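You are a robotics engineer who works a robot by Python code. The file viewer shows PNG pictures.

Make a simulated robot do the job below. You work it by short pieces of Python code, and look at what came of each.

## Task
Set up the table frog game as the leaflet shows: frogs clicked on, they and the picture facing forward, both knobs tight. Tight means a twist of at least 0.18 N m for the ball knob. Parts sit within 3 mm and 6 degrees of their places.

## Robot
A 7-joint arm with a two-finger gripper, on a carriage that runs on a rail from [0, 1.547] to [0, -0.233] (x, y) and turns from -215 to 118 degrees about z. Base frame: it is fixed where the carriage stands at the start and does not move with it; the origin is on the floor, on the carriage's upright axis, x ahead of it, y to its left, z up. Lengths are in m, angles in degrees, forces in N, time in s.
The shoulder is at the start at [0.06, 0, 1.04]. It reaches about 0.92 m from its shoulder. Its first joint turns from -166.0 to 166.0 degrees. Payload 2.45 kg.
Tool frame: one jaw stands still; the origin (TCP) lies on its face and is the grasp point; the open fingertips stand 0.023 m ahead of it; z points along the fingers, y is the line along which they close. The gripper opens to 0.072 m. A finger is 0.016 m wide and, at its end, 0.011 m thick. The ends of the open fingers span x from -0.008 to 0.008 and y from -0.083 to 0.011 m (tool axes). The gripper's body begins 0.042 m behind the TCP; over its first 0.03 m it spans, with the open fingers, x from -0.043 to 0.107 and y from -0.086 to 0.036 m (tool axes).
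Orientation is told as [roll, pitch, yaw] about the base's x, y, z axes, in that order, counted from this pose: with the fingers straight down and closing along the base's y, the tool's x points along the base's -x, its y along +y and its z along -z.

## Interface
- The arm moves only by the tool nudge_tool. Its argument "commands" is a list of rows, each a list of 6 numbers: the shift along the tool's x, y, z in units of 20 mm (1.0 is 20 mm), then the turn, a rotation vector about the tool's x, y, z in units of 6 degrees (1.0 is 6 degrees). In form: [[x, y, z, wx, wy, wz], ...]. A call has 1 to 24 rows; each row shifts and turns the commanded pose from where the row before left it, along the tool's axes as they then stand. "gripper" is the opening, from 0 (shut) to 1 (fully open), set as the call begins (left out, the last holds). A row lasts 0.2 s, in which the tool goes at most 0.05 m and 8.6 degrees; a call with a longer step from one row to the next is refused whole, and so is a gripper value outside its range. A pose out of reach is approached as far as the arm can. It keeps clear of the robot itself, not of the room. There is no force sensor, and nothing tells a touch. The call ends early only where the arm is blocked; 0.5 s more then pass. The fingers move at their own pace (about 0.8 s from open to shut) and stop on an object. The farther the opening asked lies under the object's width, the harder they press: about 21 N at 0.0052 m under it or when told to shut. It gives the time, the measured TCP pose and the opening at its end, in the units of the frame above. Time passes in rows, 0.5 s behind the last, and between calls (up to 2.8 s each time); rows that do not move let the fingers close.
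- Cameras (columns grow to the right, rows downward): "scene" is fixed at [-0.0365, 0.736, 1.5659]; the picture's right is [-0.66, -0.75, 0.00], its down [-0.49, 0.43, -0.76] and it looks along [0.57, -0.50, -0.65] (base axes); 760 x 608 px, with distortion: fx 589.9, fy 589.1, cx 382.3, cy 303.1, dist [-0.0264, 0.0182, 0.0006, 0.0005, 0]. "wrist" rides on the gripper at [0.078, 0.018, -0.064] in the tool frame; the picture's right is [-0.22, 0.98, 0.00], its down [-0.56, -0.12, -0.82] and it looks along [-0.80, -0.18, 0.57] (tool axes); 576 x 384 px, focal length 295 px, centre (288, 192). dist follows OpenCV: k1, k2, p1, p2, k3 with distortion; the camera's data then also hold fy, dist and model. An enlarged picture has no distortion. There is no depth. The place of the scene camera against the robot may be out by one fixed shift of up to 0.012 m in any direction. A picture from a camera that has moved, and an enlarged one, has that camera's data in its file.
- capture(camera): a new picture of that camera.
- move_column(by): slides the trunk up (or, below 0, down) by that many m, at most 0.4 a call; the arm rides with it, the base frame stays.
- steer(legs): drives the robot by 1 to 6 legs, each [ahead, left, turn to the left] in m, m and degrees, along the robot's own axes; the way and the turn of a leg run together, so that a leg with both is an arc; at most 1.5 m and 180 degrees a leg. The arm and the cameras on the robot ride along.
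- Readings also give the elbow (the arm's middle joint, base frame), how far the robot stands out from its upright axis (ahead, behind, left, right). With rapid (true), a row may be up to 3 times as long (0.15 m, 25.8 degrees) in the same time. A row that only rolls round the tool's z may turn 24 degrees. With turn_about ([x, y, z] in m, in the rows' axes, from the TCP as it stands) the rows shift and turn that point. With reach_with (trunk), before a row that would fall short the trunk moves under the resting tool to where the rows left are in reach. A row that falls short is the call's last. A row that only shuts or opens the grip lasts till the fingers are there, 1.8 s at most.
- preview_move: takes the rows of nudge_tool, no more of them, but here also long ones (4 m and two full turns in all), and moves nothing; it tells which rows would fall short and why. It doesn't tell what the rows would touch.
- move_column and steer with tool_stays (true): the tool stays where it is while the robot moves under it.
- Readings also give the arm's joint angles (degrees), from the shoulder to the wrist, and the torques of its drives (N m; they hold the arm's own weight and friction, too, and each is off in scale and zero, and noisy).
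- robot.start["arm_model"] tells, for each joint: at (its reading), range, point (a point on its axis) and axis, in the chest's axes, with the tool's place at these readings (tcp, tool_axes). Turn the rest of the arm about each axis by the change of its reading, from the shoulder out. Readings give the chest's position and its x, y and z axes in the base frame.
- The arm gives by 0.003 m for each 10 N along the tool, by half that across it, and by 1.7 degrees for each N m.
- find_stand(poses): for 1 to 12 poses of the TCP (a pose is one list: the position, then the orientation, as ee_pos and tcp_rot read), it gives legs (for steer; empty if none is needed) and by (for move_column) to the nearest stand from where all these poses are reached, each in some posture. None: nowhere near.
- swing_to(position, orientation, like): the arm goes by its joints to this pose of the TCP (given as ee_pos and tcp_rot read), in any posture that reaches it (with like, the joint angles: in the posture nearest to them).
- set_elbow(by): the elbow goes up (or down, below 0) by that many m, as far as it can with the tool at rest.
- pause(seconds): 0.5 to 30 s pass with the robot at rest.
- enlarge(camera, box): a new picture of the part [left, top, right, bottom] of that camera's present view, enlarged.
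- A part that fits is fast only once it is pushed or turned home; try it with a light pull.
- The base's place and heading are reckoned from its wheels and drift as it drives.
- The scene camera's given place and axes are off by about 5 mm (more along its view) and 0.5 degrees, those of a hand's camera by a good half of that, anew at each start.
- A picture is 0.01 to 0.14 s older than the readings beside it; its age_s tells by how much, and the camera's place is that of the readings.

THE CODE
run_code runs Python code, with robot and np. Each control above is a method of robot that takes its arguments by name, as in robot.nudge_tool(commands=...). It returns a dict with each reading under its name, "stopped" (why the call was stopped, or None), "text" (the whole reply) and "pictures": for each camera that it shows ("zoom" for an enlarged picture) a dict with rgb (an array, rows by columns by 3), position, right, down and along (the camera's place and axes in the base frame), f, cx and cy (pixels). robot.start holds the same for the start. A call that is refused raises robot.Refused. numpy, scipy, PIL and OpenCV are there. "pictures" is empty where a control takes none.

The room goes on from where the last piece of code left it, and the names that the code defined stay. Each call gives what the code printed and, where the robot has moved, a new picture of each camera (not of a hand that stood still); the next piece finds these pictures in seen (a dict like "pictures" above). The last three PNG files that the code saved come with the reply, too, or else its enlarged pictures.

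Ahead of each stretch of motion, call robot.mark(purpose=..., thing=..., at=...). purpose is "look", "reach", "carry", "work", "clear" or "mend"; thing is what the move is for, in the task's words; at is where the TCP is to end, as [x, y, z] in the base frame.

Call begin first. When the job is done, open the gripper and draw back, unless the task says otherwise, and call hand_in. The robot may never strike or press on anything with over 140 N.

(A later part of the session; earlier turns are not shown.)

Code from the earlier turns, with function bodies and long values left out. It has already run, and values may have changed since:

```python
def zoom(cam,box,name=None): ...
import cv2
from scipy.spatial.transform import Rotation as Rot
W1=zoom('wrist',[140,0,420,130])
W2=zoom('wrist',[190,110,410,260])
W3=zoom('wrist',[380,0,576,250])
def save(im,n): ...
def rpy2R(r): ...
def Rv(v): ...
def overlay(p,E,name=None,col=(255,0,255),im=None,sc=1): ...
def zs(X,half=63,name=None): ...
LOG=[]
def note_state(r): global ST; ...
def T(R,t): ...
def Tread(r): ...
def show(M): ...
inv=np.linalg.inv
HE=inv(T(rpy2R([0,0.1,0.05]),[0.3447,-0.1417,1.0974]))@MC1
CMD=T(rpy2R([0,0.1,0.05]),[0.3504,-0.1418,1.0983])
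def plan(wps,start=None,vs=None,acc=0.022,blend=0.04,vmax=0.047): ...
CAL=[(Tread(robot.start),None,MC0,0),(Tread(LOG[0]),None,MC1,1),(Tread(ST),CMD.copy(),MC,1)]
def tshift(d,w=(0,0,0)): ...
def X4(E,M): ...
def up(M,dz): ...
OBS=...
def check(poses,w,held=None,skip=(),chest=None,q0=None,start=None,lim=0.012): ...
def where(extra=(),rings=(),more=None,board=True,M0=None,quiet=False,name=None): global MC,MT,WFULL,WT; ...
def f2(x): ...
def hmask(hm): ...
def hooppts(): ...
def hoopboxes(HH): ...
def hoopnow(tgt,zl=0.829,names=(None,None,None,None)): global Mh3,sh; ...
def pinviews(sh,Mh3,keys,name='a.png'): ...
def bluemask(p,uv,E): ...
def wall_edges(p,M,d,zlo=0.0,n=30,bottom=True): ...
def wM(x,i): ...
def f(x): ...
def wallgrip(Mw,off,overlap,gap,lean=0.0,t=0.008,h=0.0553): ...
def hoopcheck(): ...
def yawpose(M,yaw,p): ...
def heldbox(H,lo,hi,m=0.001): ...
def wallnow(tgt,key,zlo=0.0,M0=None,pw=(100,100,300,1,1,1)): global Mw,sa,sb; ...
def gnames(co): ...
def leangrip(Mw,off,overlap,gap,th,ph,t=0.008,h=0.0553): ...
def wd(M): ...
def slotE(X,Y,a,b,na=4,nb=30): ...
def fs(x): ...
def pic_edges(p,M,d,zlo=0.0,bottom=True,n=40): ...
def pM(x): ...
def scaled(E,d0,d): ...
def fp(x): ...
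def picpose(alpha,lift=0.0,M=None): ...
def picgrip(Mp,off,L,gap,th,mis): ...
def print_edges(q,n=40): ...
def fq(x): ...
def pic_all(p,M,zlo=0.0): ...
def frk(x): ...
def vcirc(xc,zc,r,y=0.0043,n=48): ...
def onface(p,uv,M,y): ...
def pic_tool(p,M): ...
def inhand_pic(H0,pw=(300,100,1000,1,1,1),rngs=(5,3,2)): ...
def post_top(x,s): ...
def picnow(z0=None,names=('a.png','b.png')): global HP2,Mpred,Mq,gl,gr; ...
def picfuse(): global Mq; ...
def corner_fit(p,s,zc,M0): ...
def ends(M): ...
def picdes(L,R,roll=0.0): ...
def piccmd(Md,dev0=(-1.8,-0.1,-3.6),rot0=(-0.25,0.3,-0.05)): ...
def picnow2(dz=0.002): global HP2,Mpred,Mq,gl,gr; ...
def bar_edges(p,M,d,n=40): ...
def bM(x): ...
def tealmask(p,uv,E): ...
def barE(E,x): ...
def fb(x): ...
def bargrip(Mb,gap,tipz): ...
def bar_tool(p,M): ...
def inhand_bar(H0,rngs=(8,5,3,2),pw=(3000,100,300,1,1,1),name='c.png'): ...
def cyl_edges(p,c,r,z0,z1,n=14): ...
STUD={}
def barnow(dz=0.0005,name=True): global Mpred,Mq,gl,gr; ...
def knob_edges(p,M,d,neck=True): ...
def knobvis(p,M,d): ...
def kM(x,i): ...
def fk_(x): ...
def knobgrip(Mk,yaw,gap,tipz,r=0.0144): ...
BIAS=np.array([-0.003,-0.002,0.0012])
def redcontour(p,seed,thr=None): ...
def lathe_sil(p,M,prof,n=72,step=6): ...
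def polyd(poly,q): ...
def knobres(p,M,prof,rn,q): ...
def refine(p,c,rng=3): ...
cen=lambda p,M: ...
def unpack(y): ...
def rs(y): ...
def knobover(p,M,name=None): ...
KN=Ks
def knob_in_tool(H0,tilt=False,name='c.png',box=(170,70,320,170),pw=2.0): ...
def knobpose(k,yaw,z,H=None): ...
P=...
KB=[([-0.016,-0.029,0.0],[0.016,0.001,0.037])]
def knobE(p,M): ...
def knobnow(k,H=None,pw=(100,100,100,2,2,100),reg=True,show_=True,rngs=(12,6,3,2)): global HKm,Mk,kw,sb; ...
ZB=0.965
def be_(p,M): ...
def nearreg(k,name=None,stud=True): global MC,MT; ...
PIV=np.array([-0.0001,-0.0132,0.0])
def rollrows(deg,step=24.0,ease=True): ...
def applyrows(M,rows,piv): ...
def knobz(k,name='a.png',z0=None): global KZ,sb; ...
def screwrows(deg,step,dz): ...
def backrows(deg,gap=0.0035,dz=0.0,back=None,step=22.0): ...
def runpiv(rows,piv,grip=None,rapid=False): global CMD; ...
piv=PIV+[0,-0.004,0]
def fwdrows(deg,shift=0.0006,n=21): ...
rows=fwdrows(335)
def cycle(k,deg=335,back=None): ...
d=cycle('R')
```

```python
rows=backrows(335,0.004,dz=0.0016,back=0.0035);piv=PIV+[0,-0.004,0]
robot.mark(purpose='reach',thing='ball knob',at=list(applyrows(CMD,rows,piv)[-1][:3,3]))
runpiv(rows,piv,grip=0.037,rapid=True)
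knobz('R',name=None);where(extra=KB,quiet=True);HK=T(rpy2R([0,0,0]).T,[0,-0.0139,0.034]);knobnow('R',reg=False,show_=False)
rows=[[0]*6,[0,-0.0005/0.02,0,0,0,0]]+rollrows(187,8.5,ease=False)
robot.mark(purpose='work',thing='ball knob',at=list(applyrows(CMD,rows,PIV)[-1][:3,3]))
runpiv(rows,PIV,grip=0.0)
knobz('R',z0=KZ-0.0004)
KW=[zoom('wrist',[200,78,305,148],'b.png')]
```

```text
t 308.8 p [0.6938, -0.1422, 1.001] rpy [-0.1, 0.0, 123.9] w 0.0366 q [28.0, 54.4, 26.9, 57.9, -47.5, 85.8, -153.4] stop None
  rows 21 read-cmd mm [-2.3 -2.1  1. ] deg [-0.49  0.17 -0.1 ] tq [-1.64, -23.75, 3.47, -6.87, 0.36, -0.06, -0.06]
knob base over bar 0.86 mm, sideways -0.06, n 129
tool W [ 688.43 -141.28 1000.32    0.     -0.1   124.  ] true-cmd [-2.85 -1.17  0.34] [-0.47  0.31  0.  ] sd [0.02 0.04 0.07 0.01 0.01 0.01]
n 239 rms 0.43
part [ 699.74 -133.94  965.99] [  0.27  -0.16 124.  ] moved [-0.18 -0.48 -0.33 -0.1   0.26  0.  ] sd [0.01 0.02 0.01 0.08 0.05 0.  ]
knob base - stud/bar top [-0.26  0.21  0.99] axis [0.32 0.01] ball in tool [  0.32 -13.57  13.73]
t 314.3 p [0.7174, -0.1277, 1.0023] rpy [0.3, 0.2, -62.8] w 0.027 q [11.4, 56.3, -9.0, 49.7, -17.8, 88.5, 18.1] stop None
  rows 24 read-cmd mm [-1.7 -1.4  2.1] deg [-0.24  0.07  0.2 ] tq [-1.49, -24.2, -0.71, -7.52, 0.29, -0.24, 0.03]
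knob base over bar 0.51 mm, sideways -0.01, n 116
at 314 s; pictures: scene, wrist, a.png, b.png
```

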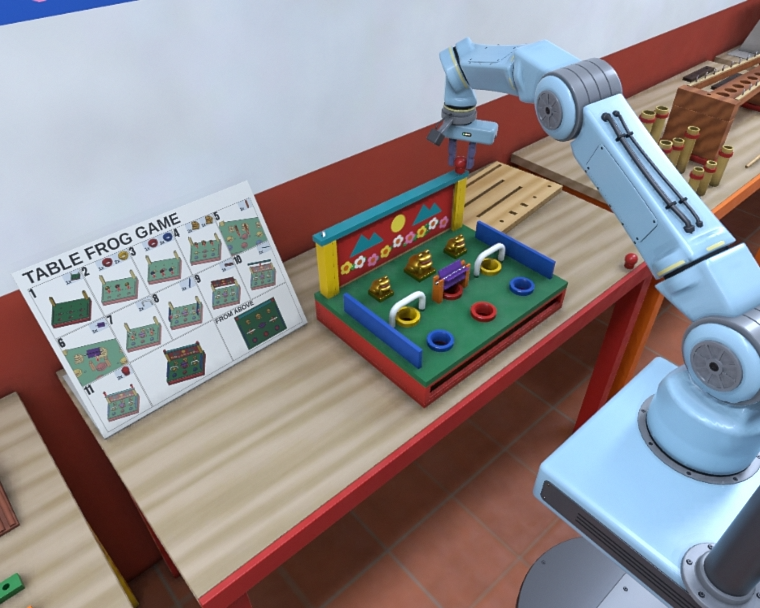

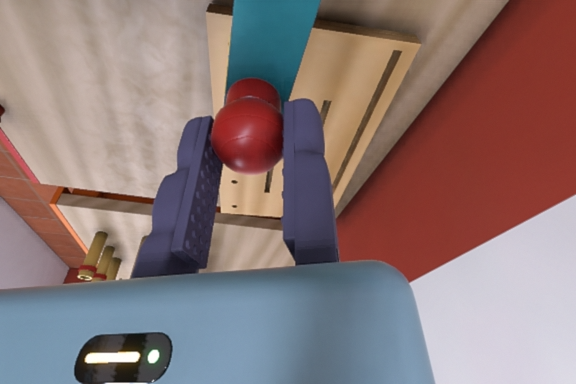

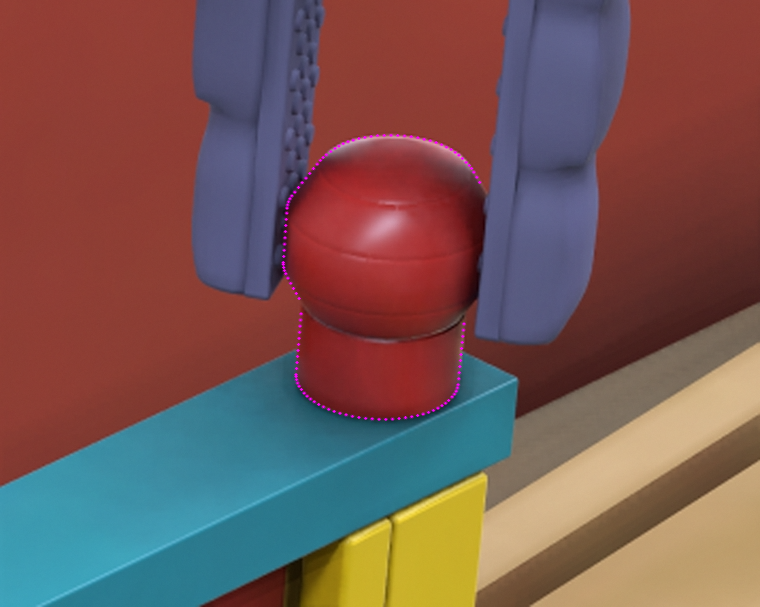

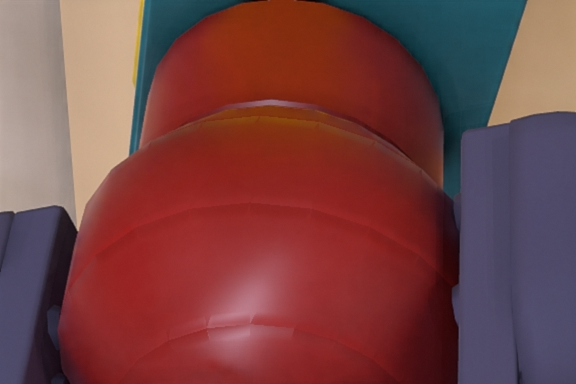

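```python
r_=robot.capture(camera='wrist');print([k for k in r_.keys()]);print(r_['text'][:600])
t7=np.array([[l['clock'],l['joint torques'][6],l['joint angles'][6],l['tcp_rot'][0],l['tcp_rot'][1]] for l in LOG if 'joint torques' in l])
v=t7[(abs(t7[:,3])<3)&(abs(t7[:,4])<3)]
print(len(v),'idle j7 mean %.3f sd %.3f'%(v[:-1,1].mean(),v[:-1,1].std()))
print(v[-40:,:3].tolist())
```

```text
['stopped', 'text', 'taken', 'pictures']
taken
130 idle j7 mean -0.095 sd 0.043
[[173.5, -0.09, -47.6], [178.1, -0.05, -122.6], [179.0, -0.06, -123.9], [179.7, -0.08, -123.9], [183.5, -0.16, -53.0], [184.6, -0.06, -52.1], [185.4, -0.06, -51.1], [186.2, -0.11, -51.4], [189.4, -0.05, -117.3], [190.2, -0.08, -118.2], [190.9, -0.09, -119.0], [195.1, -0.11, 17.7], [196.4, -0.04, 18.5], [197.4, -0.04, 18.6], [198.2, -0.12, 18.7], [243.0, -0.05, -127.8], [244.1, -0.06, -128.0], [244.9, -0.09, -128.0], [249.2, -0.16, -102.1], [250.1, -0.14, -101.1], [251.2, -0.08, -100.5], [252.3, -0.12, -99.1], [253.1, -0.15, -98.9], [257.4, -0.16, -139.8], [258.2, -0.07, -139.8], [259.0, -0.04, -139.9], [262.4, -0.05, -155.1], [263.2, -0.11, -154.6], [264.0, -0.09, -154.1], [264.6, -0.1, -154.1], [269.8, -0.12, 32.8], [273.3, -0.05, 144.4], [278.0, -0.12, -152.9], [283.4, -0.11, 148.2], [288.2, -0.05, -153.5], [293.7, -0.2, 147.5], [298.5, -0.06, -153.6], [303.9, -0.18, 147.6], [308.8, -0.06, -153.4], [314.3, 0.03, 18.1]]
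at 314 s; pictures: none, as the robot has not moved
```

```python
import inspect
from PIL import Image
a=robot.capture(camera='scene')['pictures']['scene'];b=robot.capture(camera='wrist')['pictures']['wrist']
Image.fromarray(a['rgb']).resize((1140,912),Image.LANCZOS).save('s.png');Image.fromarray(b['rgb']).resize((1152,768),Image.LANCZOS).save('w.png')
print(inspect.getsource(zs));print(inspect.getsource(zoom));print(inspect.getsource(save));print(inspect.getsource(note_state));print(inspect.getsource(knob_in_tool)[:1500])
print(type(LOG),len(LOG),type(LOG[-1]))
```

```text
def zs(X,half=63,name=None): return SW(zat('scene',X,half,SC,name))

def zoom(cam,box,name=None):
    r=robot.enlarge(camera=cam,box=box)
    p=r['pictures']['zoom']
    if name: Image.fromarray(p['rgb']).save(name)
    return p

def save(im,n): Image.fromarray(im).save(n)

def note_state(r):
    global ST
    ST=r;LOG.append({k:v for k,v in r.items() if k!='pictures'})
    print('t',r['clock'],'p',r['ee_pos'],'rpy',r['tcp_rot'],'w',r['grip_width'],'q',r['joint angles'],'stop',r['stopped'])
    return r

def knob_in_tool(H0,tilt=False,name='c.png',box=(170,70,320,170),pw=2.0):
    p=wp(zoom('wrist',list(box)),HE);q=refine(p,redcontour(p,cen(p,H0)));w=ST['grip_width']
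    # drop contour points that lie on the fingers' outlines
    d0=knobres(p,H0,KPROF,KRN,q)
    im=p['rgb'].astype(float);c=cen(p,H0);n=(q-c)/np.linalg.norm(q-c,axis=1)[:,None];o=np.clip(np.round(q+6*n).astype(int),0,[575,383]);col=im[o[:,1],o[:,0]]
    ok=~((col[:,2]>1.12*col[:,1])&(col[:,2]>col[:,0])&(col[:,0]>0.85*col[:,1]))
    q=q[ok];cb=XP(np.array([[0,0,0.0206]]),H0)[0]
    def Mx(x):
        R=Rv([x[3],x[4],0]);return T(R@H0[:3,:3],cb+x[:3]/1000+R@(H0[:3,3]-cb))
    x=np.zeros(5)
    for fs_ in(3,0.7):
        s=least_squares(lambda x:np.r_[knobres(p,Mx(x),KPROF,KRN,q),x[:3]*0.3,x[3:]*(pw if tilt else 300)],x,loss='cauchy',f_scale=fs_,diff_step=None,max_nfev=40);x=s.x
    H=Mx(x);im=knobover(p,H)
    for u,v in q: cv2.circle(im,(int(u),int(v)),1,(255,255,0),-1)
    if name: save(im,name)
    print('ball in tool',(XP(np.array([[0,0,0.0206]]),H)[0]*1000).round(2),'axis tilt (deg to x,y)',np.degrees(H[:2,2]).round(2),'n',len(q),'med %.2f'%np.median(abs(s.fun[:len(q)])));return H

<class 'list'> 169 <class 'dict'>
at 314 s; pictures: s.png, w.png
```

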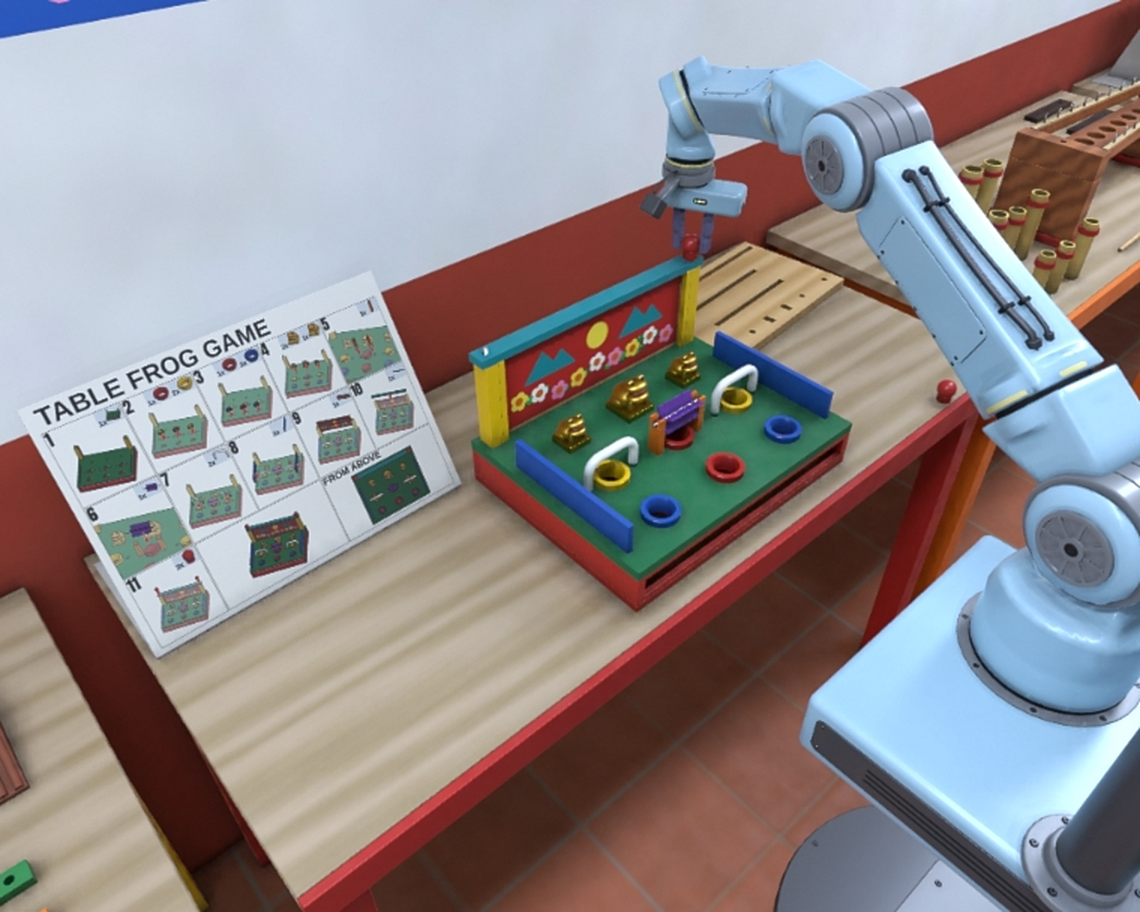

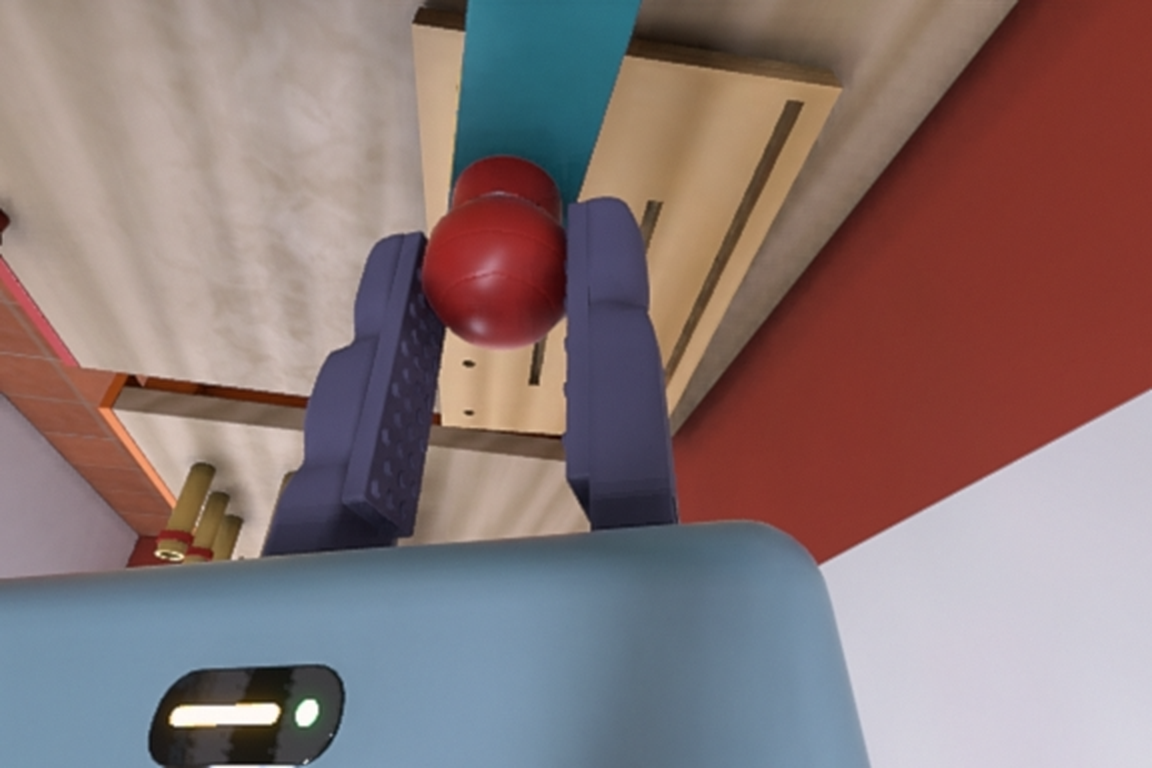

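```python
for i,l in enumerate(LOG[-26:]):
    print(len(LOG)-26+i,l['clock'],l['ee_pos'],l['tcp_rot'],l['grip_width'],l['joint angles'][-1],l['joint torques'])
t7=np.array([l['joint torques'][-1] for l in LOG]);print(np.round(t7,2).tolist())
print(robot.start['text'] if 'text' in robot.start else '')
pz=zoom('wrist',[200,70,300,180],'a.png')
```

```text
143 239.1 [0.7006, 0.0519, 0.957] [-0.2, 23.2, 90.0] 0.0417 -89.3 [-0.53, -23.41, 0.59, -7.18, -0.26, -0.26, 0.01]
144 243.0 [0.5159, -0.3658, 0.8003] [0.0, 0.2, 88.5] 0.0417 -127.8 [-0.23, -23.76, 2.39, -5.73, 0.18, -0.23, -0.05]
145 244.1 [0.5226, -0.3635, 0.7846] [-0.4, -0.1, 88.9] 0.0417 -128.0 [-0.47, -23.83, 2.43, -5.44, 0.15, -0.19, -0.06]
146 244.9 [0.5224, -0.3635, 0.7845] [-0.4, -0.1, 88.9] 0.0253 -128.0 [-0.7, -23.71, 2.62, -5.71, 0.13, -0.11, -0.09]
147 249.2 [0.693, 0.045, 1.0084] [0.0, -0.5, 90.0] 0.0253 -102.1 [-0.4, -22.89, 2.42, -7.43, 0.06, -0.25, -0.16]
148 250.1 [0.694, 0.0456, 1.0025] [-0.1, -0.1, 90.4] 0.0253 -101.1 [-0.34, -22.91, 2.56, -7.63, 0.15, -0.04, -0.14]
149 251.2 [0.6926, 0.047, 0.9963] [-0.1, 0.0, 90.4] 0.0253 -100.5 [-0.76, -22.46, 2.61, -7.63, 0.07, -0.21, -0.08]
150 252.3 [0.6935, 0.0462, 0.9802] [-0.3, -0.1, 90.3] 0.0253 -99.1 [-0.23, -20.83, 2.53, -5.84, 0.11, -0.11, -0.12]
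151 253.1 [0.6945, 0.0458, 0.9774] [-0.2, -0.1, 90.2] 0.0444 -98.9 [-0.66, -22.14, 2.6, -7.47, 0.02, -0.35, -0.15]
152 257.4 [0.4514, -0.4394, 0.7985] [-0.3, -0.1, 90.3] 0.0444 -139.8 [-0.47, -23.22, 2.89, -5.93, 0.16, 0.04, -0.16]
153 258.2 [0.4587, -0.44, 0.7952] [-0.3, -0.1, 90.3] 0.0444 -139.8 [-0.65, -23.92, 2.52, -5.98, 0.13, -0.05, -0.07]
154 259.0 [0.4596, -0.4386, 0.7953] [-0.3, -0.1, 90.2] 0.0265 -139.9 [-0.93, -23.43, 2.71, -5.9, 0.16, -0.18, -0.04]
155 262.4 [0.6942, -0.1418, 1.0196] [0.0, 0.1, 123.7] 0.0265 -155.1 [-0.46, -23.95, 3.04, -7.11, 0.24, -0.16, -0.05]
156 263.2 [0.6949, -0.1403, 1.0118] [-0.5, 0.1, 124.1] 0.0265 -154.6 [-1.04, -23.46, 2.89, -7.59, 0.14, 0.08, -0.11]
157 264.0 [0.6948, -0.1407, 1.0071] [-0.4, 0.0, 124.1] 0.0265 -154.1 [-1.51, -24.19, 3.41, -7.82, 0.22, -0.17, -0.09]
158 264.6 [0.6948, -0.1407, 1.0071] [-0.4, 0.1, 124.1] 0.0265 -154.1 [-1.19, -20.97, 2.61, -6.05, 0.23, -0.11, -0.1]
159 269.8 [0.7181, -0.1296, 1.0051] [0.5, 0.1, -80.0] 0.0265 32.8 [0.8, -23.56, -2.66, -6.79, -0.23, -0.46, -0.12]
160 273.3 [0.6985, -0.1442, 1.0038] [-0.6, 0.3, 152.4] 0.0265 144.4 [-0.57, -20.47, -3.64, -4.62, 0.28, 0.27, -0.05]
161 278.0 [0.694, -0.1404, 1.0036] [-0.4, -0.1, 123.6] 0.0369 -152.9 [-1.64, -23.55, 3.21, -7.64, 0.2, -0.2, -0.12]
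162 283.4 [0.6979, -0.1435, 1.0024] [0.0, 0.2, 148.7] 0.027 148.2 [-0.94, -25.57, -4.76, -6.87, 0.28, 0.05, -0.11]
163 288.2 [0.6938, -0.141, 1.0044] [-0.4, 0.0, 123.7] 0.0369 -153.5 [-0.91, -23.28, 2.8, -7.25, 0.18, -0.01, -0.05]
164 293.7 [0.6977, -0.1446, 1.0037] [-0.2, 0.4, 148.9] 0.0268 147.5 [0.3, -23.88, -4.8, -5.36, -0.04, 0.02, -0.2]
165 298.5 [0.6933, -0.141, 1.0037] [-0.4, 0.0, 124.0] 0.0366 -153.6 [-0.99, -23.57, 2.91, -7.13, 0.22, -0.19, -0.06]
166 303.9 [0.6992, -0.1446, 1.0035] [-0.6, 0.3, 148.9] 0.0267 147.6 [-0.26, -24.07, -4.73, -5.77, 0.01, 0.11, -0.18]
167 308.8 [0.6938, -0.1422, 1.001] [-0.1, 0.0, 123.9] 0.0366 -153.4 [-1.64, -23.75, 3.47, -6.87, 0.36, -0.06, -0.06]
168 314.3 [0.7174, -0.1277, 1.0023] [0.3, 0.2, -62.8] 0.027 18.1 [-1.49, -24.2, -0.71, -7.52, 0.29, -0.24, 0.03]
[-0.12, -0.16, -0.07, -0.11, -0.06, -0.1, -0.13, -0.11, -0.15, -0.12, -0.14, -0.11, -0.05, -0.09, -0.07, -0.11, -0.15, -0.05, -0.12, -0.11, -0.08, -0.17, -0.05, -0.14, -0.06, -0.1, -0.07, -0.22, -0.01, -0.02, -0.08, -0.06, -0.06, -0.1, -0.06, -0.05, -0.11, -0.06, -0.06, -0.13, -0.07, -0.11, -0.09, -0.06, -0.14, -0.06, -0.05, -0.04, -0.1, -0.2, -0.15, -0.15, -0.1, -0.17, -0.19, -0.1, -0.08, -0.12, -0.12, -0.04, -0.22, -0.1, -0.06, -0.06, -0.09, -0.07, -0.11, -0.25, -0.08, -0.06, -0.16, 0.0, -0.15, -0.16, -0.12, -0.14, -0.08, -0.13, -0.11, -0.16, -0.05, -0.11, -0.05, -0.06, -0.11, -0.12, -0.11, -0.05, -0.08, -0.08, -0.05, -0.05, -0.06, -0.06, -0.14, -0.06, -0.06, -0.06, -0.06, -0.07, -0.1, -0.05, -0.13, -0.05, -0.09, -0.05, -0.06, -0.08, -0.16, -0.06, -0.06, -0.11, -0.05, -0.08, -0.09, -0.11, -0.04, -0.04, -0.12, -0.11, -0.1, -0.17, -0.21, -0.17, -0.19, 0.01, -0.22, -0.11, -0.01, -0.02, 0.11, 0.03, 0.0, -0.06, -0.05, -0.08, -0.03, 0.0, -0.01, -0.01, -0.02, -0.04, 0.03, 0.01, -0.05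, -0.06, -0.09, -0.16, -0.14, -0.08, -0.12, -0.15, -0.16, -0.07, -0.04, -0.05, -0.11, -0.09, -0.1, -0.12, -0.05, -0.12, -0.11, -0.05, -0.2, -0.06, -0.18, -0.06, 0.03]
clock: 0.0
ee_pos: [0.3506, -0.2905, 1.0976]
tcp_rot: [0.0, 0.1, 0.0]
grip_width: 0.0718
joint angles: [47.4, 11.8, 2.8, 112.2, -18.6, 65.7, -62.1]
joint torques: [-0.73, -12.42, 0.14, -7.08, -0.01, -0.09, -0.09]
elbow: [0.1439, -0.0872, 1.4282]
trunk travel left (down, up): [-0.523, 0.067]
robot x, y, heading: [-0.0002, -0.0012, -0.1]
stands out: [0.413, 0.228, 1.757, 0.443]
chest position: [-0.0005, 0.0002, 1.0403]
chest axes: [[1.0, 0.0, 0.0], [0.0, 1.0, 0.0], [0.0, 0.0, 1.0]]
at 314 s; pictures: a.png
```

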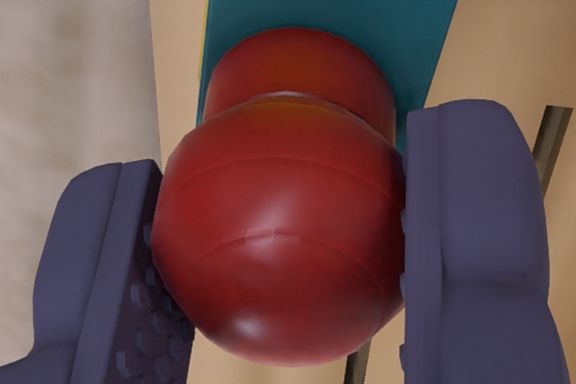

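```python
where(extra=KB,name='c.png')
ref1=[zoom('wrist',[210,80,290,180])['rgb'],zoom('wrist',[215,90,285,135])['rgb']]
def enh(im):
    g=im.astype(np.float32)[:,:,0];g=cv2.GaussianBlur(g,(0,0),1.2)-cv2.GaussianBlur(g,(0,0),6);return np.clip(128+g*14,0,255).astype(np.uint8)
save(np.vstack([enh(r) for r in ref1]),'a.png')
for c in CAL[-10:]:
    Tr,Cm,Mc,_=c;Mt=Mc@inv(HE)
    print(show(Cm),'true-cmd rot',np.degrees(Rot.from_matrix(Mt[:3,:3]@Cm[:3,:3].T).as_rotvec()).round(2),'true-read',np.degrees(Rot.from_matrix(Mt[:3,:3]@Tr[:3,:3].T).as_rotvec()).round(2))
```

```text
n 11 rms 0.31
tool W [ 712.59 -126.75 1000.66    0.27    0.15  -62.8 ] true-cmd [-1.71 -0.46  0.44] [-0.29  0.07  0.2 ] sd [0.11 6.25 0.12 0.15 0.16 0.1 ]
[ 693.84   46.1  1003.12   -0.     -0.3    90.45] true-cmd rot [-0.23 -0.01  0.1 ] true-read [-0.03  0.09  0.15]
[693.84  46.63 997.62  -0.    -0.3   90.35] true-cmd rot [-0.17  0.    0.18] true-read [0.13 0.1  0.13]
[694.24  46.93 978.42  -0.    -0.3   90.35] true-cmd rot [-0.18 -0.16  0.09] true-read [0.02 0.14 0.14]
[ 696.02 -141.52 1019.06   -0.15   -0.14  124.  ] true-cmd rot [-0.42  0.09 -0.32] true-read [-0.13  0.1  -0.02]
[ 696.02 -141.52 1019.06   -0.15   -0.14  124.  ] true-cmd rot [-0.48  0.06 -0.28] true-read [-0.2   0.07  0.02]
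[ 696.4  -139.94 1012.38   -0.51   -0.32  124.  ] true-cmd rot [-0.41 -0.06  0.14] true-read [-0.06  0.16  0.04]
[ 696.4  -139.94 1007.58   -0.51   -0.32  124.  ] true-cmd rot [-0.47  0.01  0.08] true-read [-0.14  0.09 -0.02]
[ 696.4  -139.94 1004.18   -0.51   -0.32  124.  ] true-cmd rot [-0.48 -0.04  0.08] true-read [-0.07  0.1  -0.02]
[ 696.08 -140.12  999.98   -0.51   -0.32  124.  ] true-cmd rot [-0.47  0.31  0.  ] true-read [0.03 0.14 0.1 ]
[ 719.1  -126.29 1000.22    0.47    0.38  -63.  ] true-cmd rot [-0.29  0.07  0.2 ] true-read [-0.05  0.    0.  ]
at 314 s; pictures: c.png, a.png
```

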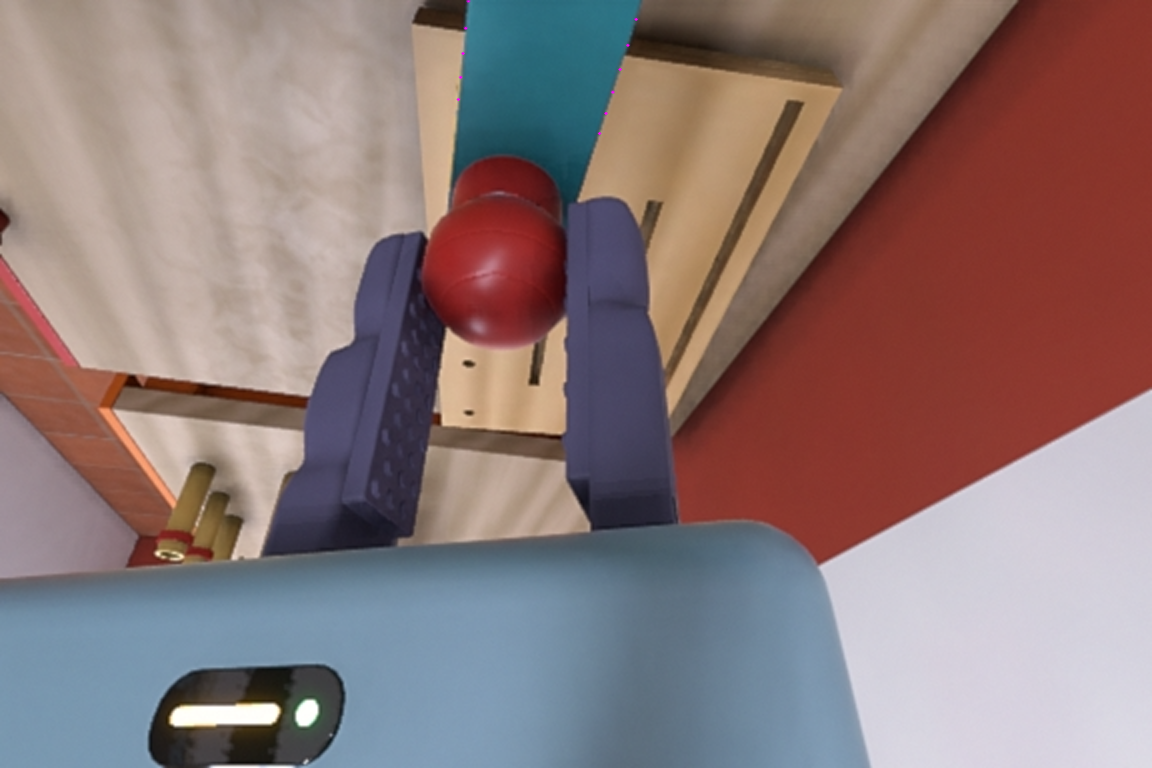

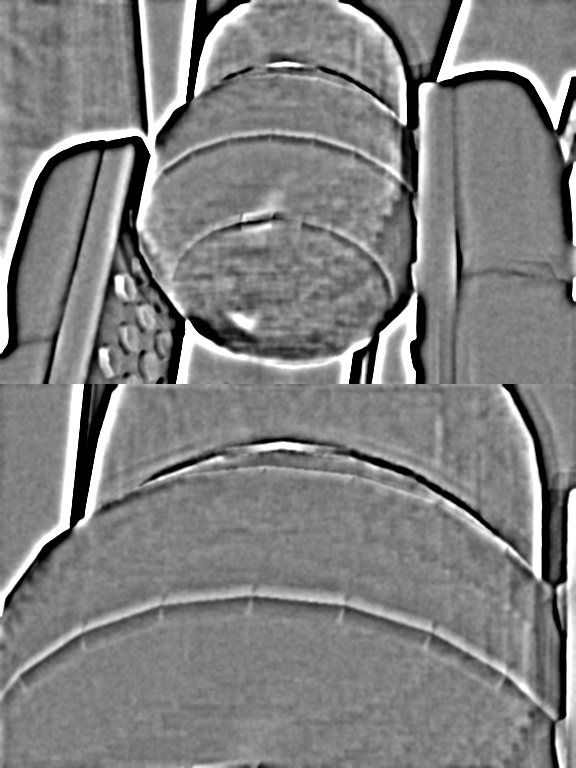

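```python
rows=[[0,0,0,0,0,v/6] for v in (5,8,8,8,8)]
robot.mark(purpose='work',thing='ball knob',at=[float(v) for v in applyrows(CMD,rows,PIV)[-1][:3,3]])
r=runpiv(rows,PIV)
ref2=[zoom('wrist',[210,80,290,180])['rgb'],zoom('wrist',[215,90,285,135])['rgb']]
knobz('R',name=None)
save(np.vstack([enh(ref1[1]),enh(ref2[1])]),'a.png');save(np.vstack([ref1[0],ref2[0]]),'b.png')
```

```text
t 315.9 p [0.7186, -0.1344, 1.0014] rpy [0.0, 0.2, -100.1] w 0.027 q [9.0, 57.7, -17.4, 48.2, -11.5, 90.5, 50.8] stop None
  rows 5 read-cmd mm [-1.8  0.2  1.3] deg [-0.35  0.22 -0.1 ] tq [-0.66, -22.52, -1.84, -5.93, 0.13, 0.46, 0.07]
knob base over bar 0.51 mm, sideways -0.12, n 87
at 316 s; pictures: scene, wrist, a.png, b.png
```

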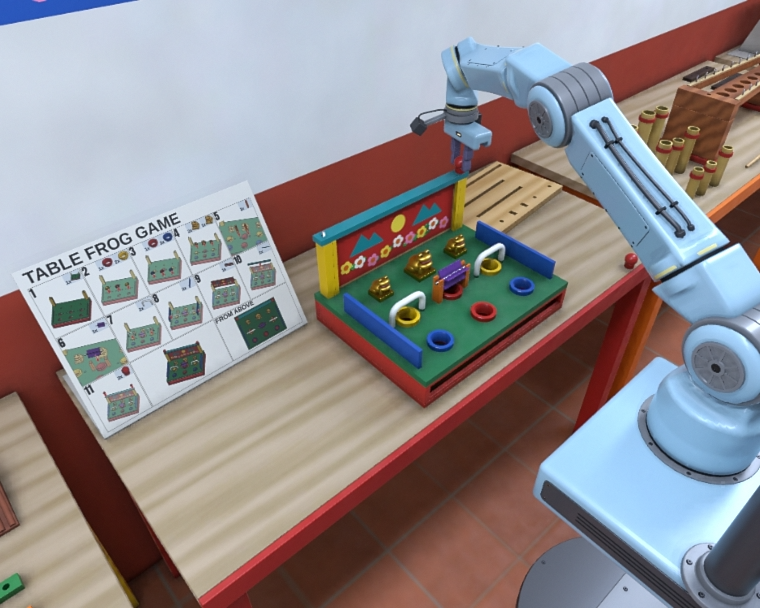

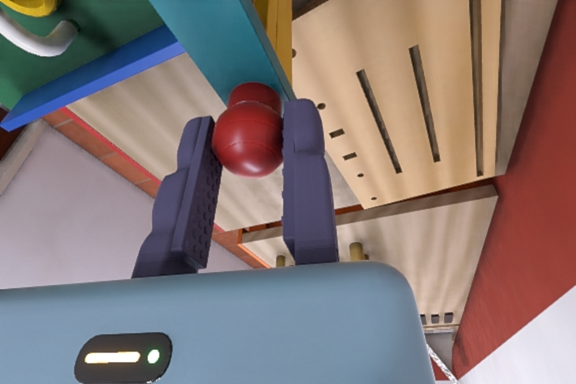

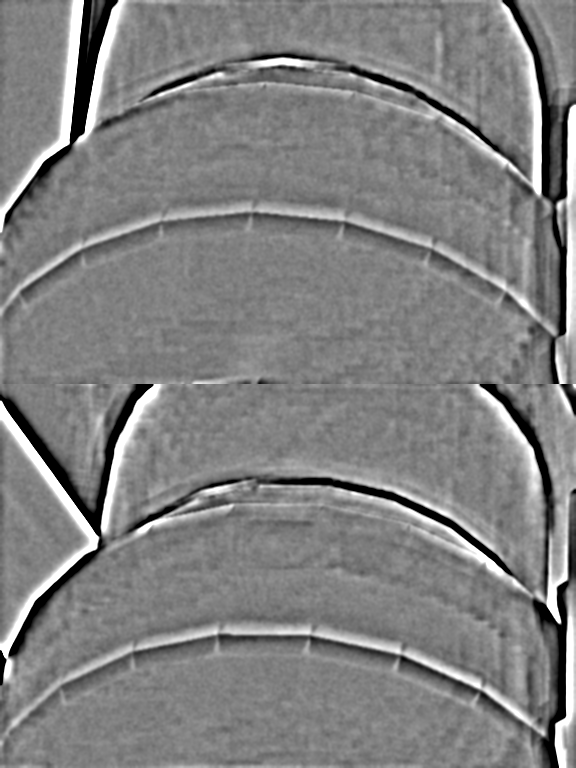

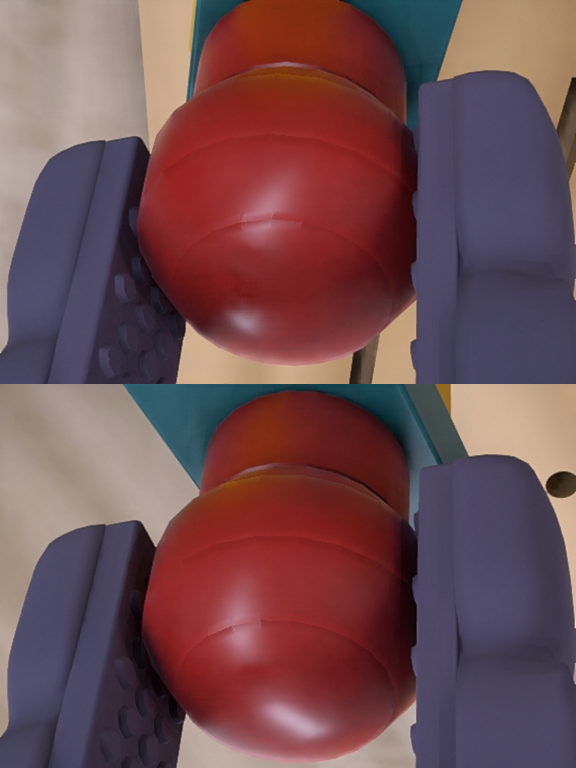

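```python
am=robot.start['arm_model'];print(am)
Q=np.array([l['joint angles'] for l in LOG]);TQ=np.array([l['joint torques'] for l in LOG]);RP=np.array([l['tcp_rot'] for l in LOG]);Wd=np.array([l['grip_width'] for l in LOG])
vert=(abs(RP[:,0])<2)&(abs(RP[:,1])<2);dq=np.r_[0,np.diff(Q[:,6])];idx=np.arange(len(Q))
for nm,m in (('all',vert),('pos',vert&(dq>3)),('neg',vert&(dq<-3)),('still',vert&(abs(dq)<0.5))):
    m=m&(idx<158);print(nm,m.sum(),TQ[m,6].mean().round(3),TQ[m,6].std().round(3))
print(np.sort(TQ[vert&(idx<158),6]))
```

```text
{'at': [47.39, 11.81, 2.79, 112.21, -18.56, 65.65, -62.14], 'range': [[-164.0, 164.0], [-84.0, 118.0], [-147.0, 147.0], [2.0, 147.0], [-164.0, 164.0], [-164.0, 164.0], [-172.0, 172.0]], 'point': [[0.06, 0.0, -0.1684], [0.06, 0.0, 0.0], [0.0769, -0.0183, 0.1192], [0.1429, -0.0874, 0.3895], [0.2195, -0.1627, 0.3632], [0.3503, -0.2903, 0.24], [0.3503, -0.2903, 0.17]], 'axis': [[0.0, 0.0, -1.0], [0.736, 0.677, 0.0], [0.1385, -0.1506, 0.9788], [0.7028, 0.7113, 0.01], [0.5936, -0.5787, -0.5592], [0.7658, 0.4044, -0.5001], [0.0002, 0.0, -1.0]], 'slides': [False, False, False, False, False, False, False], 'tcp': [0.3504, -0.2903, 0.0584], 'tool_axes': [[-1.0, 0.0004, -0.0002], [0.0004, 1.0, 0.0], [0.0002, 0.0, -1.0]]}
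all 119 -0.094 0.042
pos 15 -0.1 0.044
neg 19 -0.077 0.033
still 56 -0.102 0.041
[-0.25 -0.22 -0.2  -0.17 -0.16 -0.16 -0.16 -0.16 -0.16 -0.16 -0.16 -0.15 -0.15 -0.15 -0.15 -0.15 -0.14 -0.14 -0.14 -0.14 -0.14 -0.14 -0.13 -0.13 -0.13 -0.13
 -0.12 -0.12 -0.12 -0.12 -0.12 -0.12 -0.12 -0.11 -0.11 -0.11 -0.11 -0.11 -0.11 -0.11 -0.11 -0.11 -0.11 -0.11 -0.11 -0.11 -0.11 -0.11 -0.1  -0.1  -0.1  -0.1
 -0.1  -0.09 -0.09 -0.09 -0.09 -0.09 -0.09 -0.09 -0.08 -0.08 -0.08 -0.08 -0.08 -0.08 -0.08 -0.08 -0.07 -0.07 -0.07 -0.07 -0.07 -0.07 -0.07 -0.06 -0.06 -0.06
 -0.06 -0.06 -0.06 -0.06 -0.06 -0.06 -0.06 -0.06 -0.06 -0.06 -0.06 -0.06 -0.06 -0.06 -0.06 -0.06 -0.06 -0.06 -0.06 -0.06 -0.05 -0.05 -0.05 -0.05 -0.05 -0.05
 -0.05 -0.05 -0.05 -0.05 -0.05 -0.05 -0.05 -0.05 -0.05 -0.05 -0.04 -0.04 -0.04 -0.04  0.  ]
at 316 s; pictures: none, as the robot has not moved
```

```python
rows=[[0,0,0,0,0,v/6] for v in (1.5,1.5,1.0)]
robot.mark(purpose='work',thing='ball knob',at=[float(v) for v in applyrows(CMD,rows,PIV)[-1][:3,3]])
r=runpiv(rows,PIV)
for i in range(2):
    r=note_state(robot.pause(seconds=0.5));print(r['joint torques'])
ref3=[zoom('wrist',[210,80,290,180])['rgb'],zoom('wrist',[215,90,285,135])['rgb']]
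save(np.vstack([enh(ref2[1]),enh(ref3[1])]),'a.png')
```

```text
t 316.7 p [0.7178, -0.1358, 1.0006] rpy [0.2, 0.4, -103.6] w 0.027 q [8.8, 57.5, -18.1, 48.8, -10.4, 89.8, 54.1] stop None
  rows 3 read-cmd mm [-2.4 -0.3  0.5] deg [-0.21 -0.04  0.4 ] tq [-1.09, -23.96, -1.88, -7.29, 0.27, 0.55, 0.13]
t 317.2 p [0.7178, -0.1358, 1.0006] rpy [0.2, 0.4, -103.6] w 0.027 q [8.8, 57.4, -18.2, 48.8, -10.4, 89.8, 54.2] stop None
[-1.27, -24.28, -1.5, -7.23, 0.28, 0.33, 0.06]
t 317.7 p [0.7178, -0.1358, 1.0006] rpy [0.2, 0.4, -103.7] w 0.027 q [8.8, 57.4, -18.2, 48.8, -10.4, 89.8, 54.3] stop None
[-1.39, -24.28, -1.34, -7.1, 0.47, -0.07, 0.07]
at 318 s; pictures: scene, wrist, a.png
```

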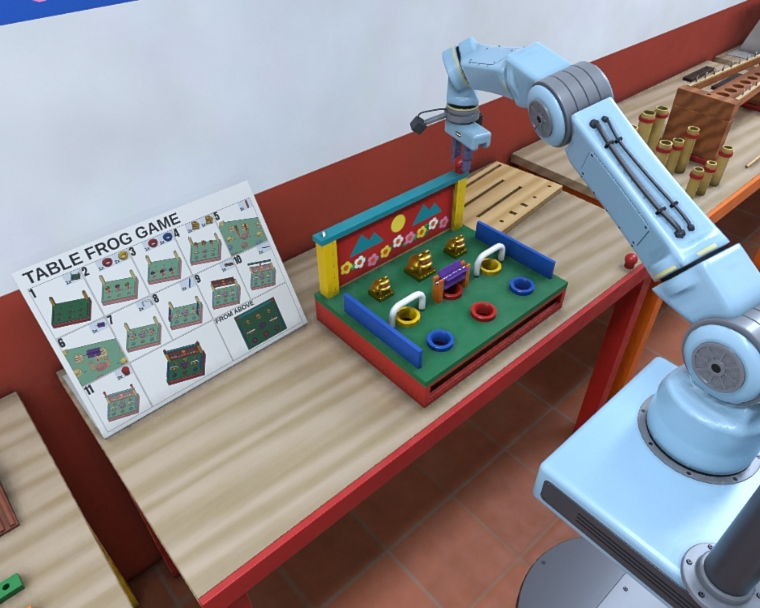

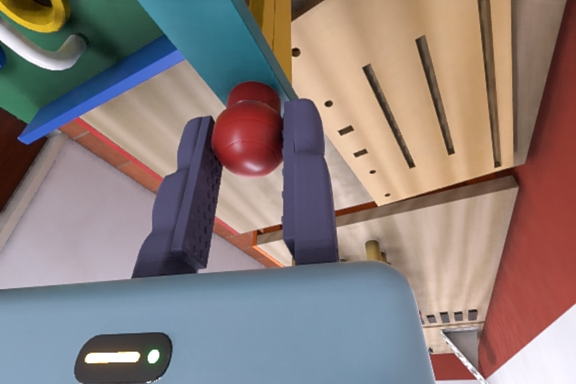

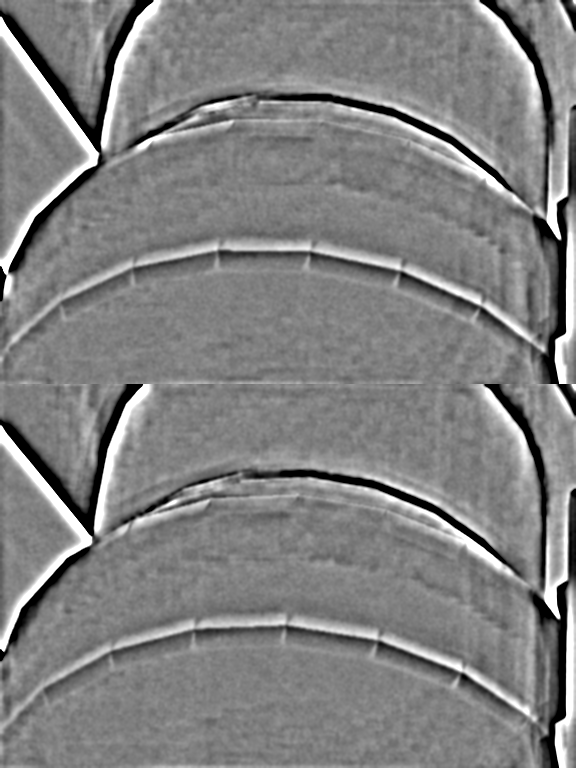

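```python
rows=[[0,-0.0015/0.02,0,0,0,2/6]]+[[0,0,0,0,0,v/6] for v in (5,5,3,1.5,1.0)]
piv=PIV+[0,0.0015,0]
robot.mark(purpose='work',thing='ball knob',at=[float(v) for v in applyrows(CMD,rows,piv)[-1][:3,3]])
r=runpiv(rows,piv)
ref4=[zoom('wrist',[210,80,290,180])['rgb'],zoom('wrist',[215,90,285,135])['rgb']]
save(np.vstack([enh(ref3[1]),enh(ref4[1])]),'a.png');knobz('R',name='b.png')
```

```text
t 319.0 p [0.7156, -0.1397, 1.0023] rpy [0.4, 0.6, -120.9] w 0.027 q [7.7, 57.5, -22.0, 49.7, -6.8, 89.5, 69.4] stop None
  rows 6 read-cmd mm [-1.8 -1.3  2.2] deg [-0.25 -0.41  0.6 ] tq [-0.7, -23.84, -2.58, -5.41, 0.03, 1.24, 0.1]
knob base over bar 0.52 mm, sideways -0.09, n 71
at 319 s; pictures: scene, wrist, a.png, b.png
```

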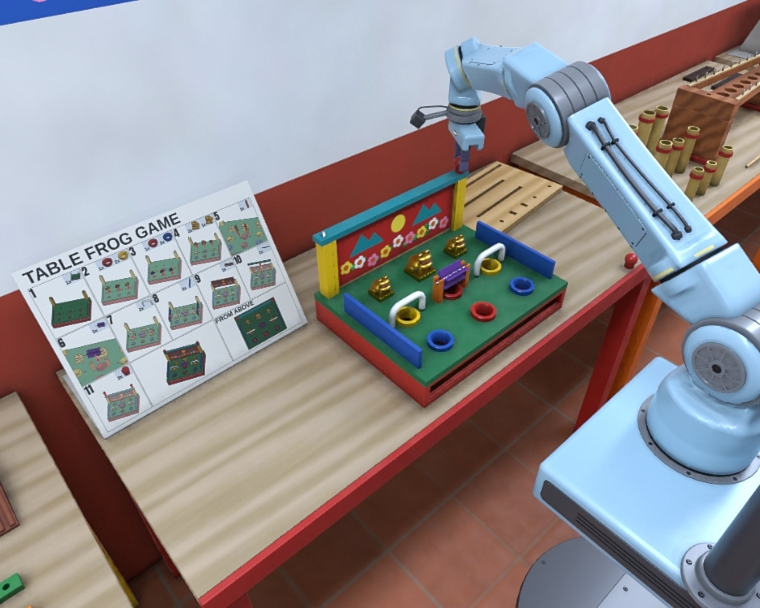

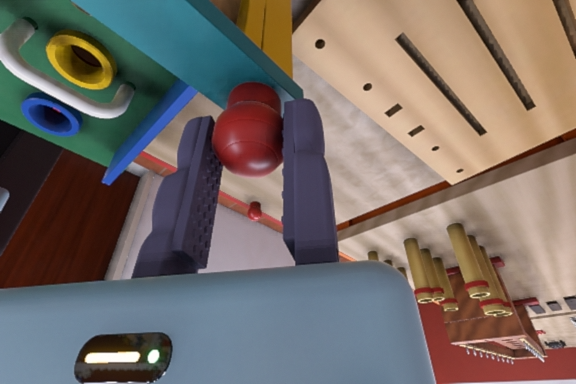

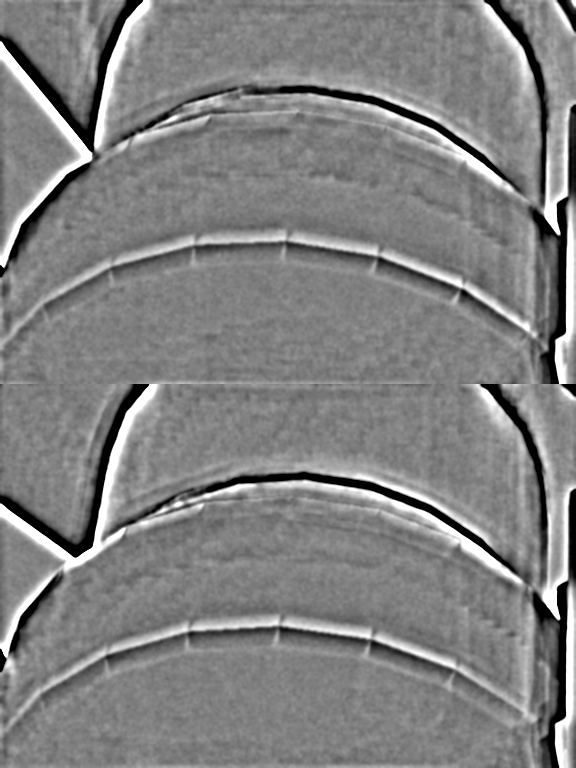

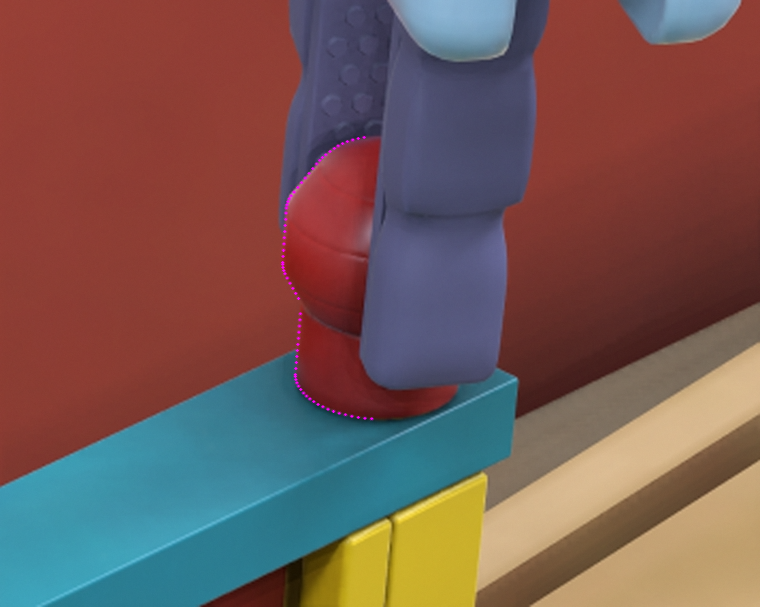

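```python
print(KN[1].round(4),BIAS,list(OBS))
s2=zs(KN[1][:3,3]+[0,0,0.015],20);overlay(s2,X4(knobE(s2,KN[1]),KN[1]),'a.png')
print(OBS.get('knob2'),OBS.get('bar'))
G=knobgrip(KN[1],90,0.006,0.017);G[:3,3]-=BIAS;print(show(G),show(CMD))
```

```text
[[ 1.      0.      0.      0.3936]
 [ 0.      1.      0.     -0.3879]
 [ 0.      0.      1.      0.759 ]
 [ 0.      0.      0.      1.    ]] [-0.003  -0.002   0.0012] ['table', 'board', 'postL', 'postR', 'studL', 'studR', 'wall', 'leaflet', 'ringmC', 'ringmL', 'ringmR', 'ringfC', 'ringfL', 'ringfR', 'frogL', 'frogR', 'frogC', 'rack', 'knob2', 'oR', 'oL', 'spinner', 'hoopL', 'hoopR', 'wallR', 'wallL', 'picture', 'topbar']
(array([[ 1.    ,  0.    ,  0.    ,  0.3937],
       [ 0.    ,  1.    ,  0.    , -0.3883],
       [ 0.    ,  0.    ,  1.    ,  0.759 ],
       [ 0.    ,  0.    ,  0.    ,  1.    ]]), array([-0.0145, -0.0145,  0.    ]), array([0.0145, 0.0145, 0.035 ])) None
[ 381.   -385.92  797.8     0.      0.     90.  ] [ 717.41 -138.4  1000.09   -0.07    0.6  -121.5 ]
at 319 s; pictures: a.png
```

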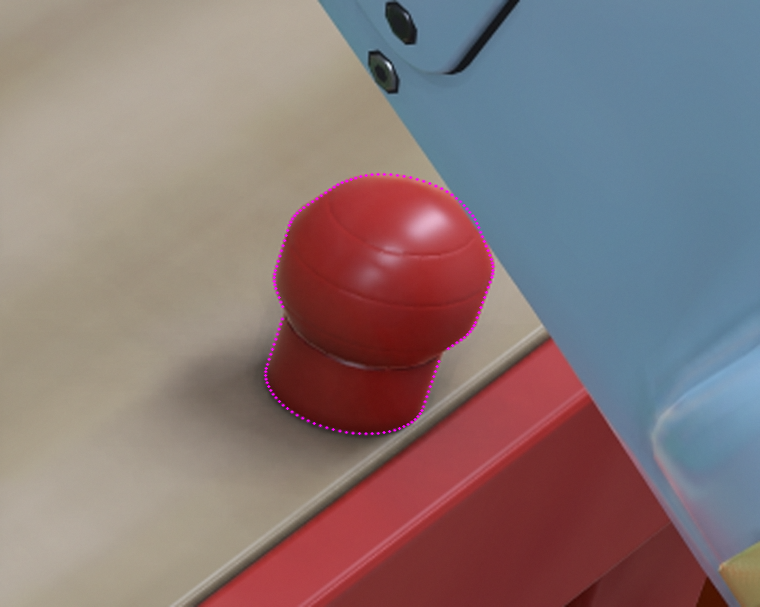

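```python
OBS['knob1']=(T(np.eye(3),np.r_[STUD['R'],ZB]),np.array([-0.0142,-0.0142,0]),np.array([0.0142,0.0142,0.035]))
R0=tshift([0,0.0015,0]);R1=tshift([0,0.0065,0])
G=knobgrip(KN[1],90,0.006,0.017);G[:3,3]-=BIAS;G[:3,:3]=Rv([0.5,-0.2,0.2])@G[:3,:3]
W1=up(R1,0.05)
W2=T(rpy2R([0,0,-15]),[0.555,-0.265,1.02])
W3=up(G,0.075)
P=plan([W1,W2,W3,G],start=R1,vs=[0.03,None,None,0.022],blend=[0.018,0.08,0.035])
check(P,0.044,start=R1,lim=0.02)
for M in P[::3]: print(show(M))
```

```text
Traceback (most recent call last):
  File "code227", line 3, in <module>
    G=knobgrip(KN[1],90,0.006,0.017);G[:3,3]-=BIAS;G[:3,:3]=Rv([0.5,-0.2,0.2])@G[:3,:3]
  File "code196", line 14, in knobgrip
    R=rpy2R([0,0,yaw]);return PW(Mk[:3,3]+R[:,1]*(r+gap)+[0,0,tipz+0.023],R)
  File "code10", line 3, in rpy2R
    def rpy2R(r): return Rot.from_euler('xyz',r,degrees=True).as_matrix()@R0
                         ~~~~~~~~~~~~~~~~~~~~~~~~~~~~~~~~~~~~~~~~~~~~~~~~^~~
ValueError: matmul: Input operand 1 has a mismatch in its core dimension 0, with gufunc signature (n?,k),(k,m?)->(n?,m?) (size 4 is different from 3)
at 319 s; pictures: none, as the robot has not moved
```

```python
R0=np.diag([-1.,1,-1])
import types
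def names(c):
    s=set(c.co_names)
    for k in c.co_consts:
        if isinstance(k,types.CodeType): s|=names(k)
    return s
used={}
for n,f in list(globals().items()):
    if isinstance(f,types.FunctionType) and f.__globals__ is globals():
        for v in names(f.__code__):
            if v in globals() and not callable(globals()[v]) and not isinstance(globals()[v],types.ModuleType): used.setdefault(v,[]).append(n)
print(sorted(used));print({k:used[k] for k in ('R0','R1','W1','W2','W3','P','G','Q','TQ','RP','Wd','a','b','r','am','idx','dq','vert','m','t7','pz','s2','c','l','f','n') if k in used})
print(show(Tread(ST)),show(CMD))
```

```text
['AX', 'BASEN', 'BD', 'BODYPOLY', 'CAL', 'CMD', 'E', 'E0', 'EB', 'EW', 'EXTRA', 'Eb', 'FREEPEG', 'HBr', 'HD', 'HE', 'HE0', 'HH', 'HK', 'HKm', 'HOLE', 'HP', 'HP2', 'HPf', 'HW', 'KB', 'KPROF', 'KRN', 'KZ', 'LOG', 'LRINGS', 'M0', 'MBarF', 'MC', 'MFB', 'MFF', 'MK', 'MKr', 'MODEL', 'MP0', 'MPa', 'MT', 'Mh3', 'Mk', 'Mpred', 'Mq', 'Mw', 'NECK', 'OB', 'OBOX', 'OBS', 'OCC', 'ODIM', 'OFF', 'OP', 'OT', 'PB', 'PD', 'PEG', 'PIV', 'POST', 'PQ', 'PT', 'PT_', 'Q', 'Q0', 'R0', 'RECT', 'RINGBOX', 'RINGS', 'RNG', 'RS', 'RSL2', 'SC', 'SD', 'SH', 'SPOS', 'SR', 'SS', 'ST', 'STUD', 'SUN', 'S_bar', 'Sp', 'Sr', 'TA0', 'TCP0', 'TL', 'TR', 'WD', 'WFULL', 'WT', 'WTOOL', 'Wp', 'Wr', 'XK', 'Z1', 'ZB', 'ZT', 'Zs', 'bot', 'c_', 'corner', 'dB', 'gl', 'gr', 'kw', 'kz', 'kz2', 'picsBar', 'picsP', 'ps', 'q', 'r_', 'robot', 'sK', 'sP', 'sa', 'sb', 'sh', 'vis', 'x', 'xb0', 'xp0', 'xr', 'y0', 'zk']
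{'R0': ['rpy2R', 'R2rpy', 'ringfit_tool', 'ring_meas', 'op_approach', 'op_carry'], 'Q': ['rs']}
[ 715.6 -139.7 1002.3    0.4    0.6 -120.9] [ 717.41 -138.4  1000.09   -0.07    0.6  -121.5 ]
at 319 s; pictures: none, as the robot has not moved
```

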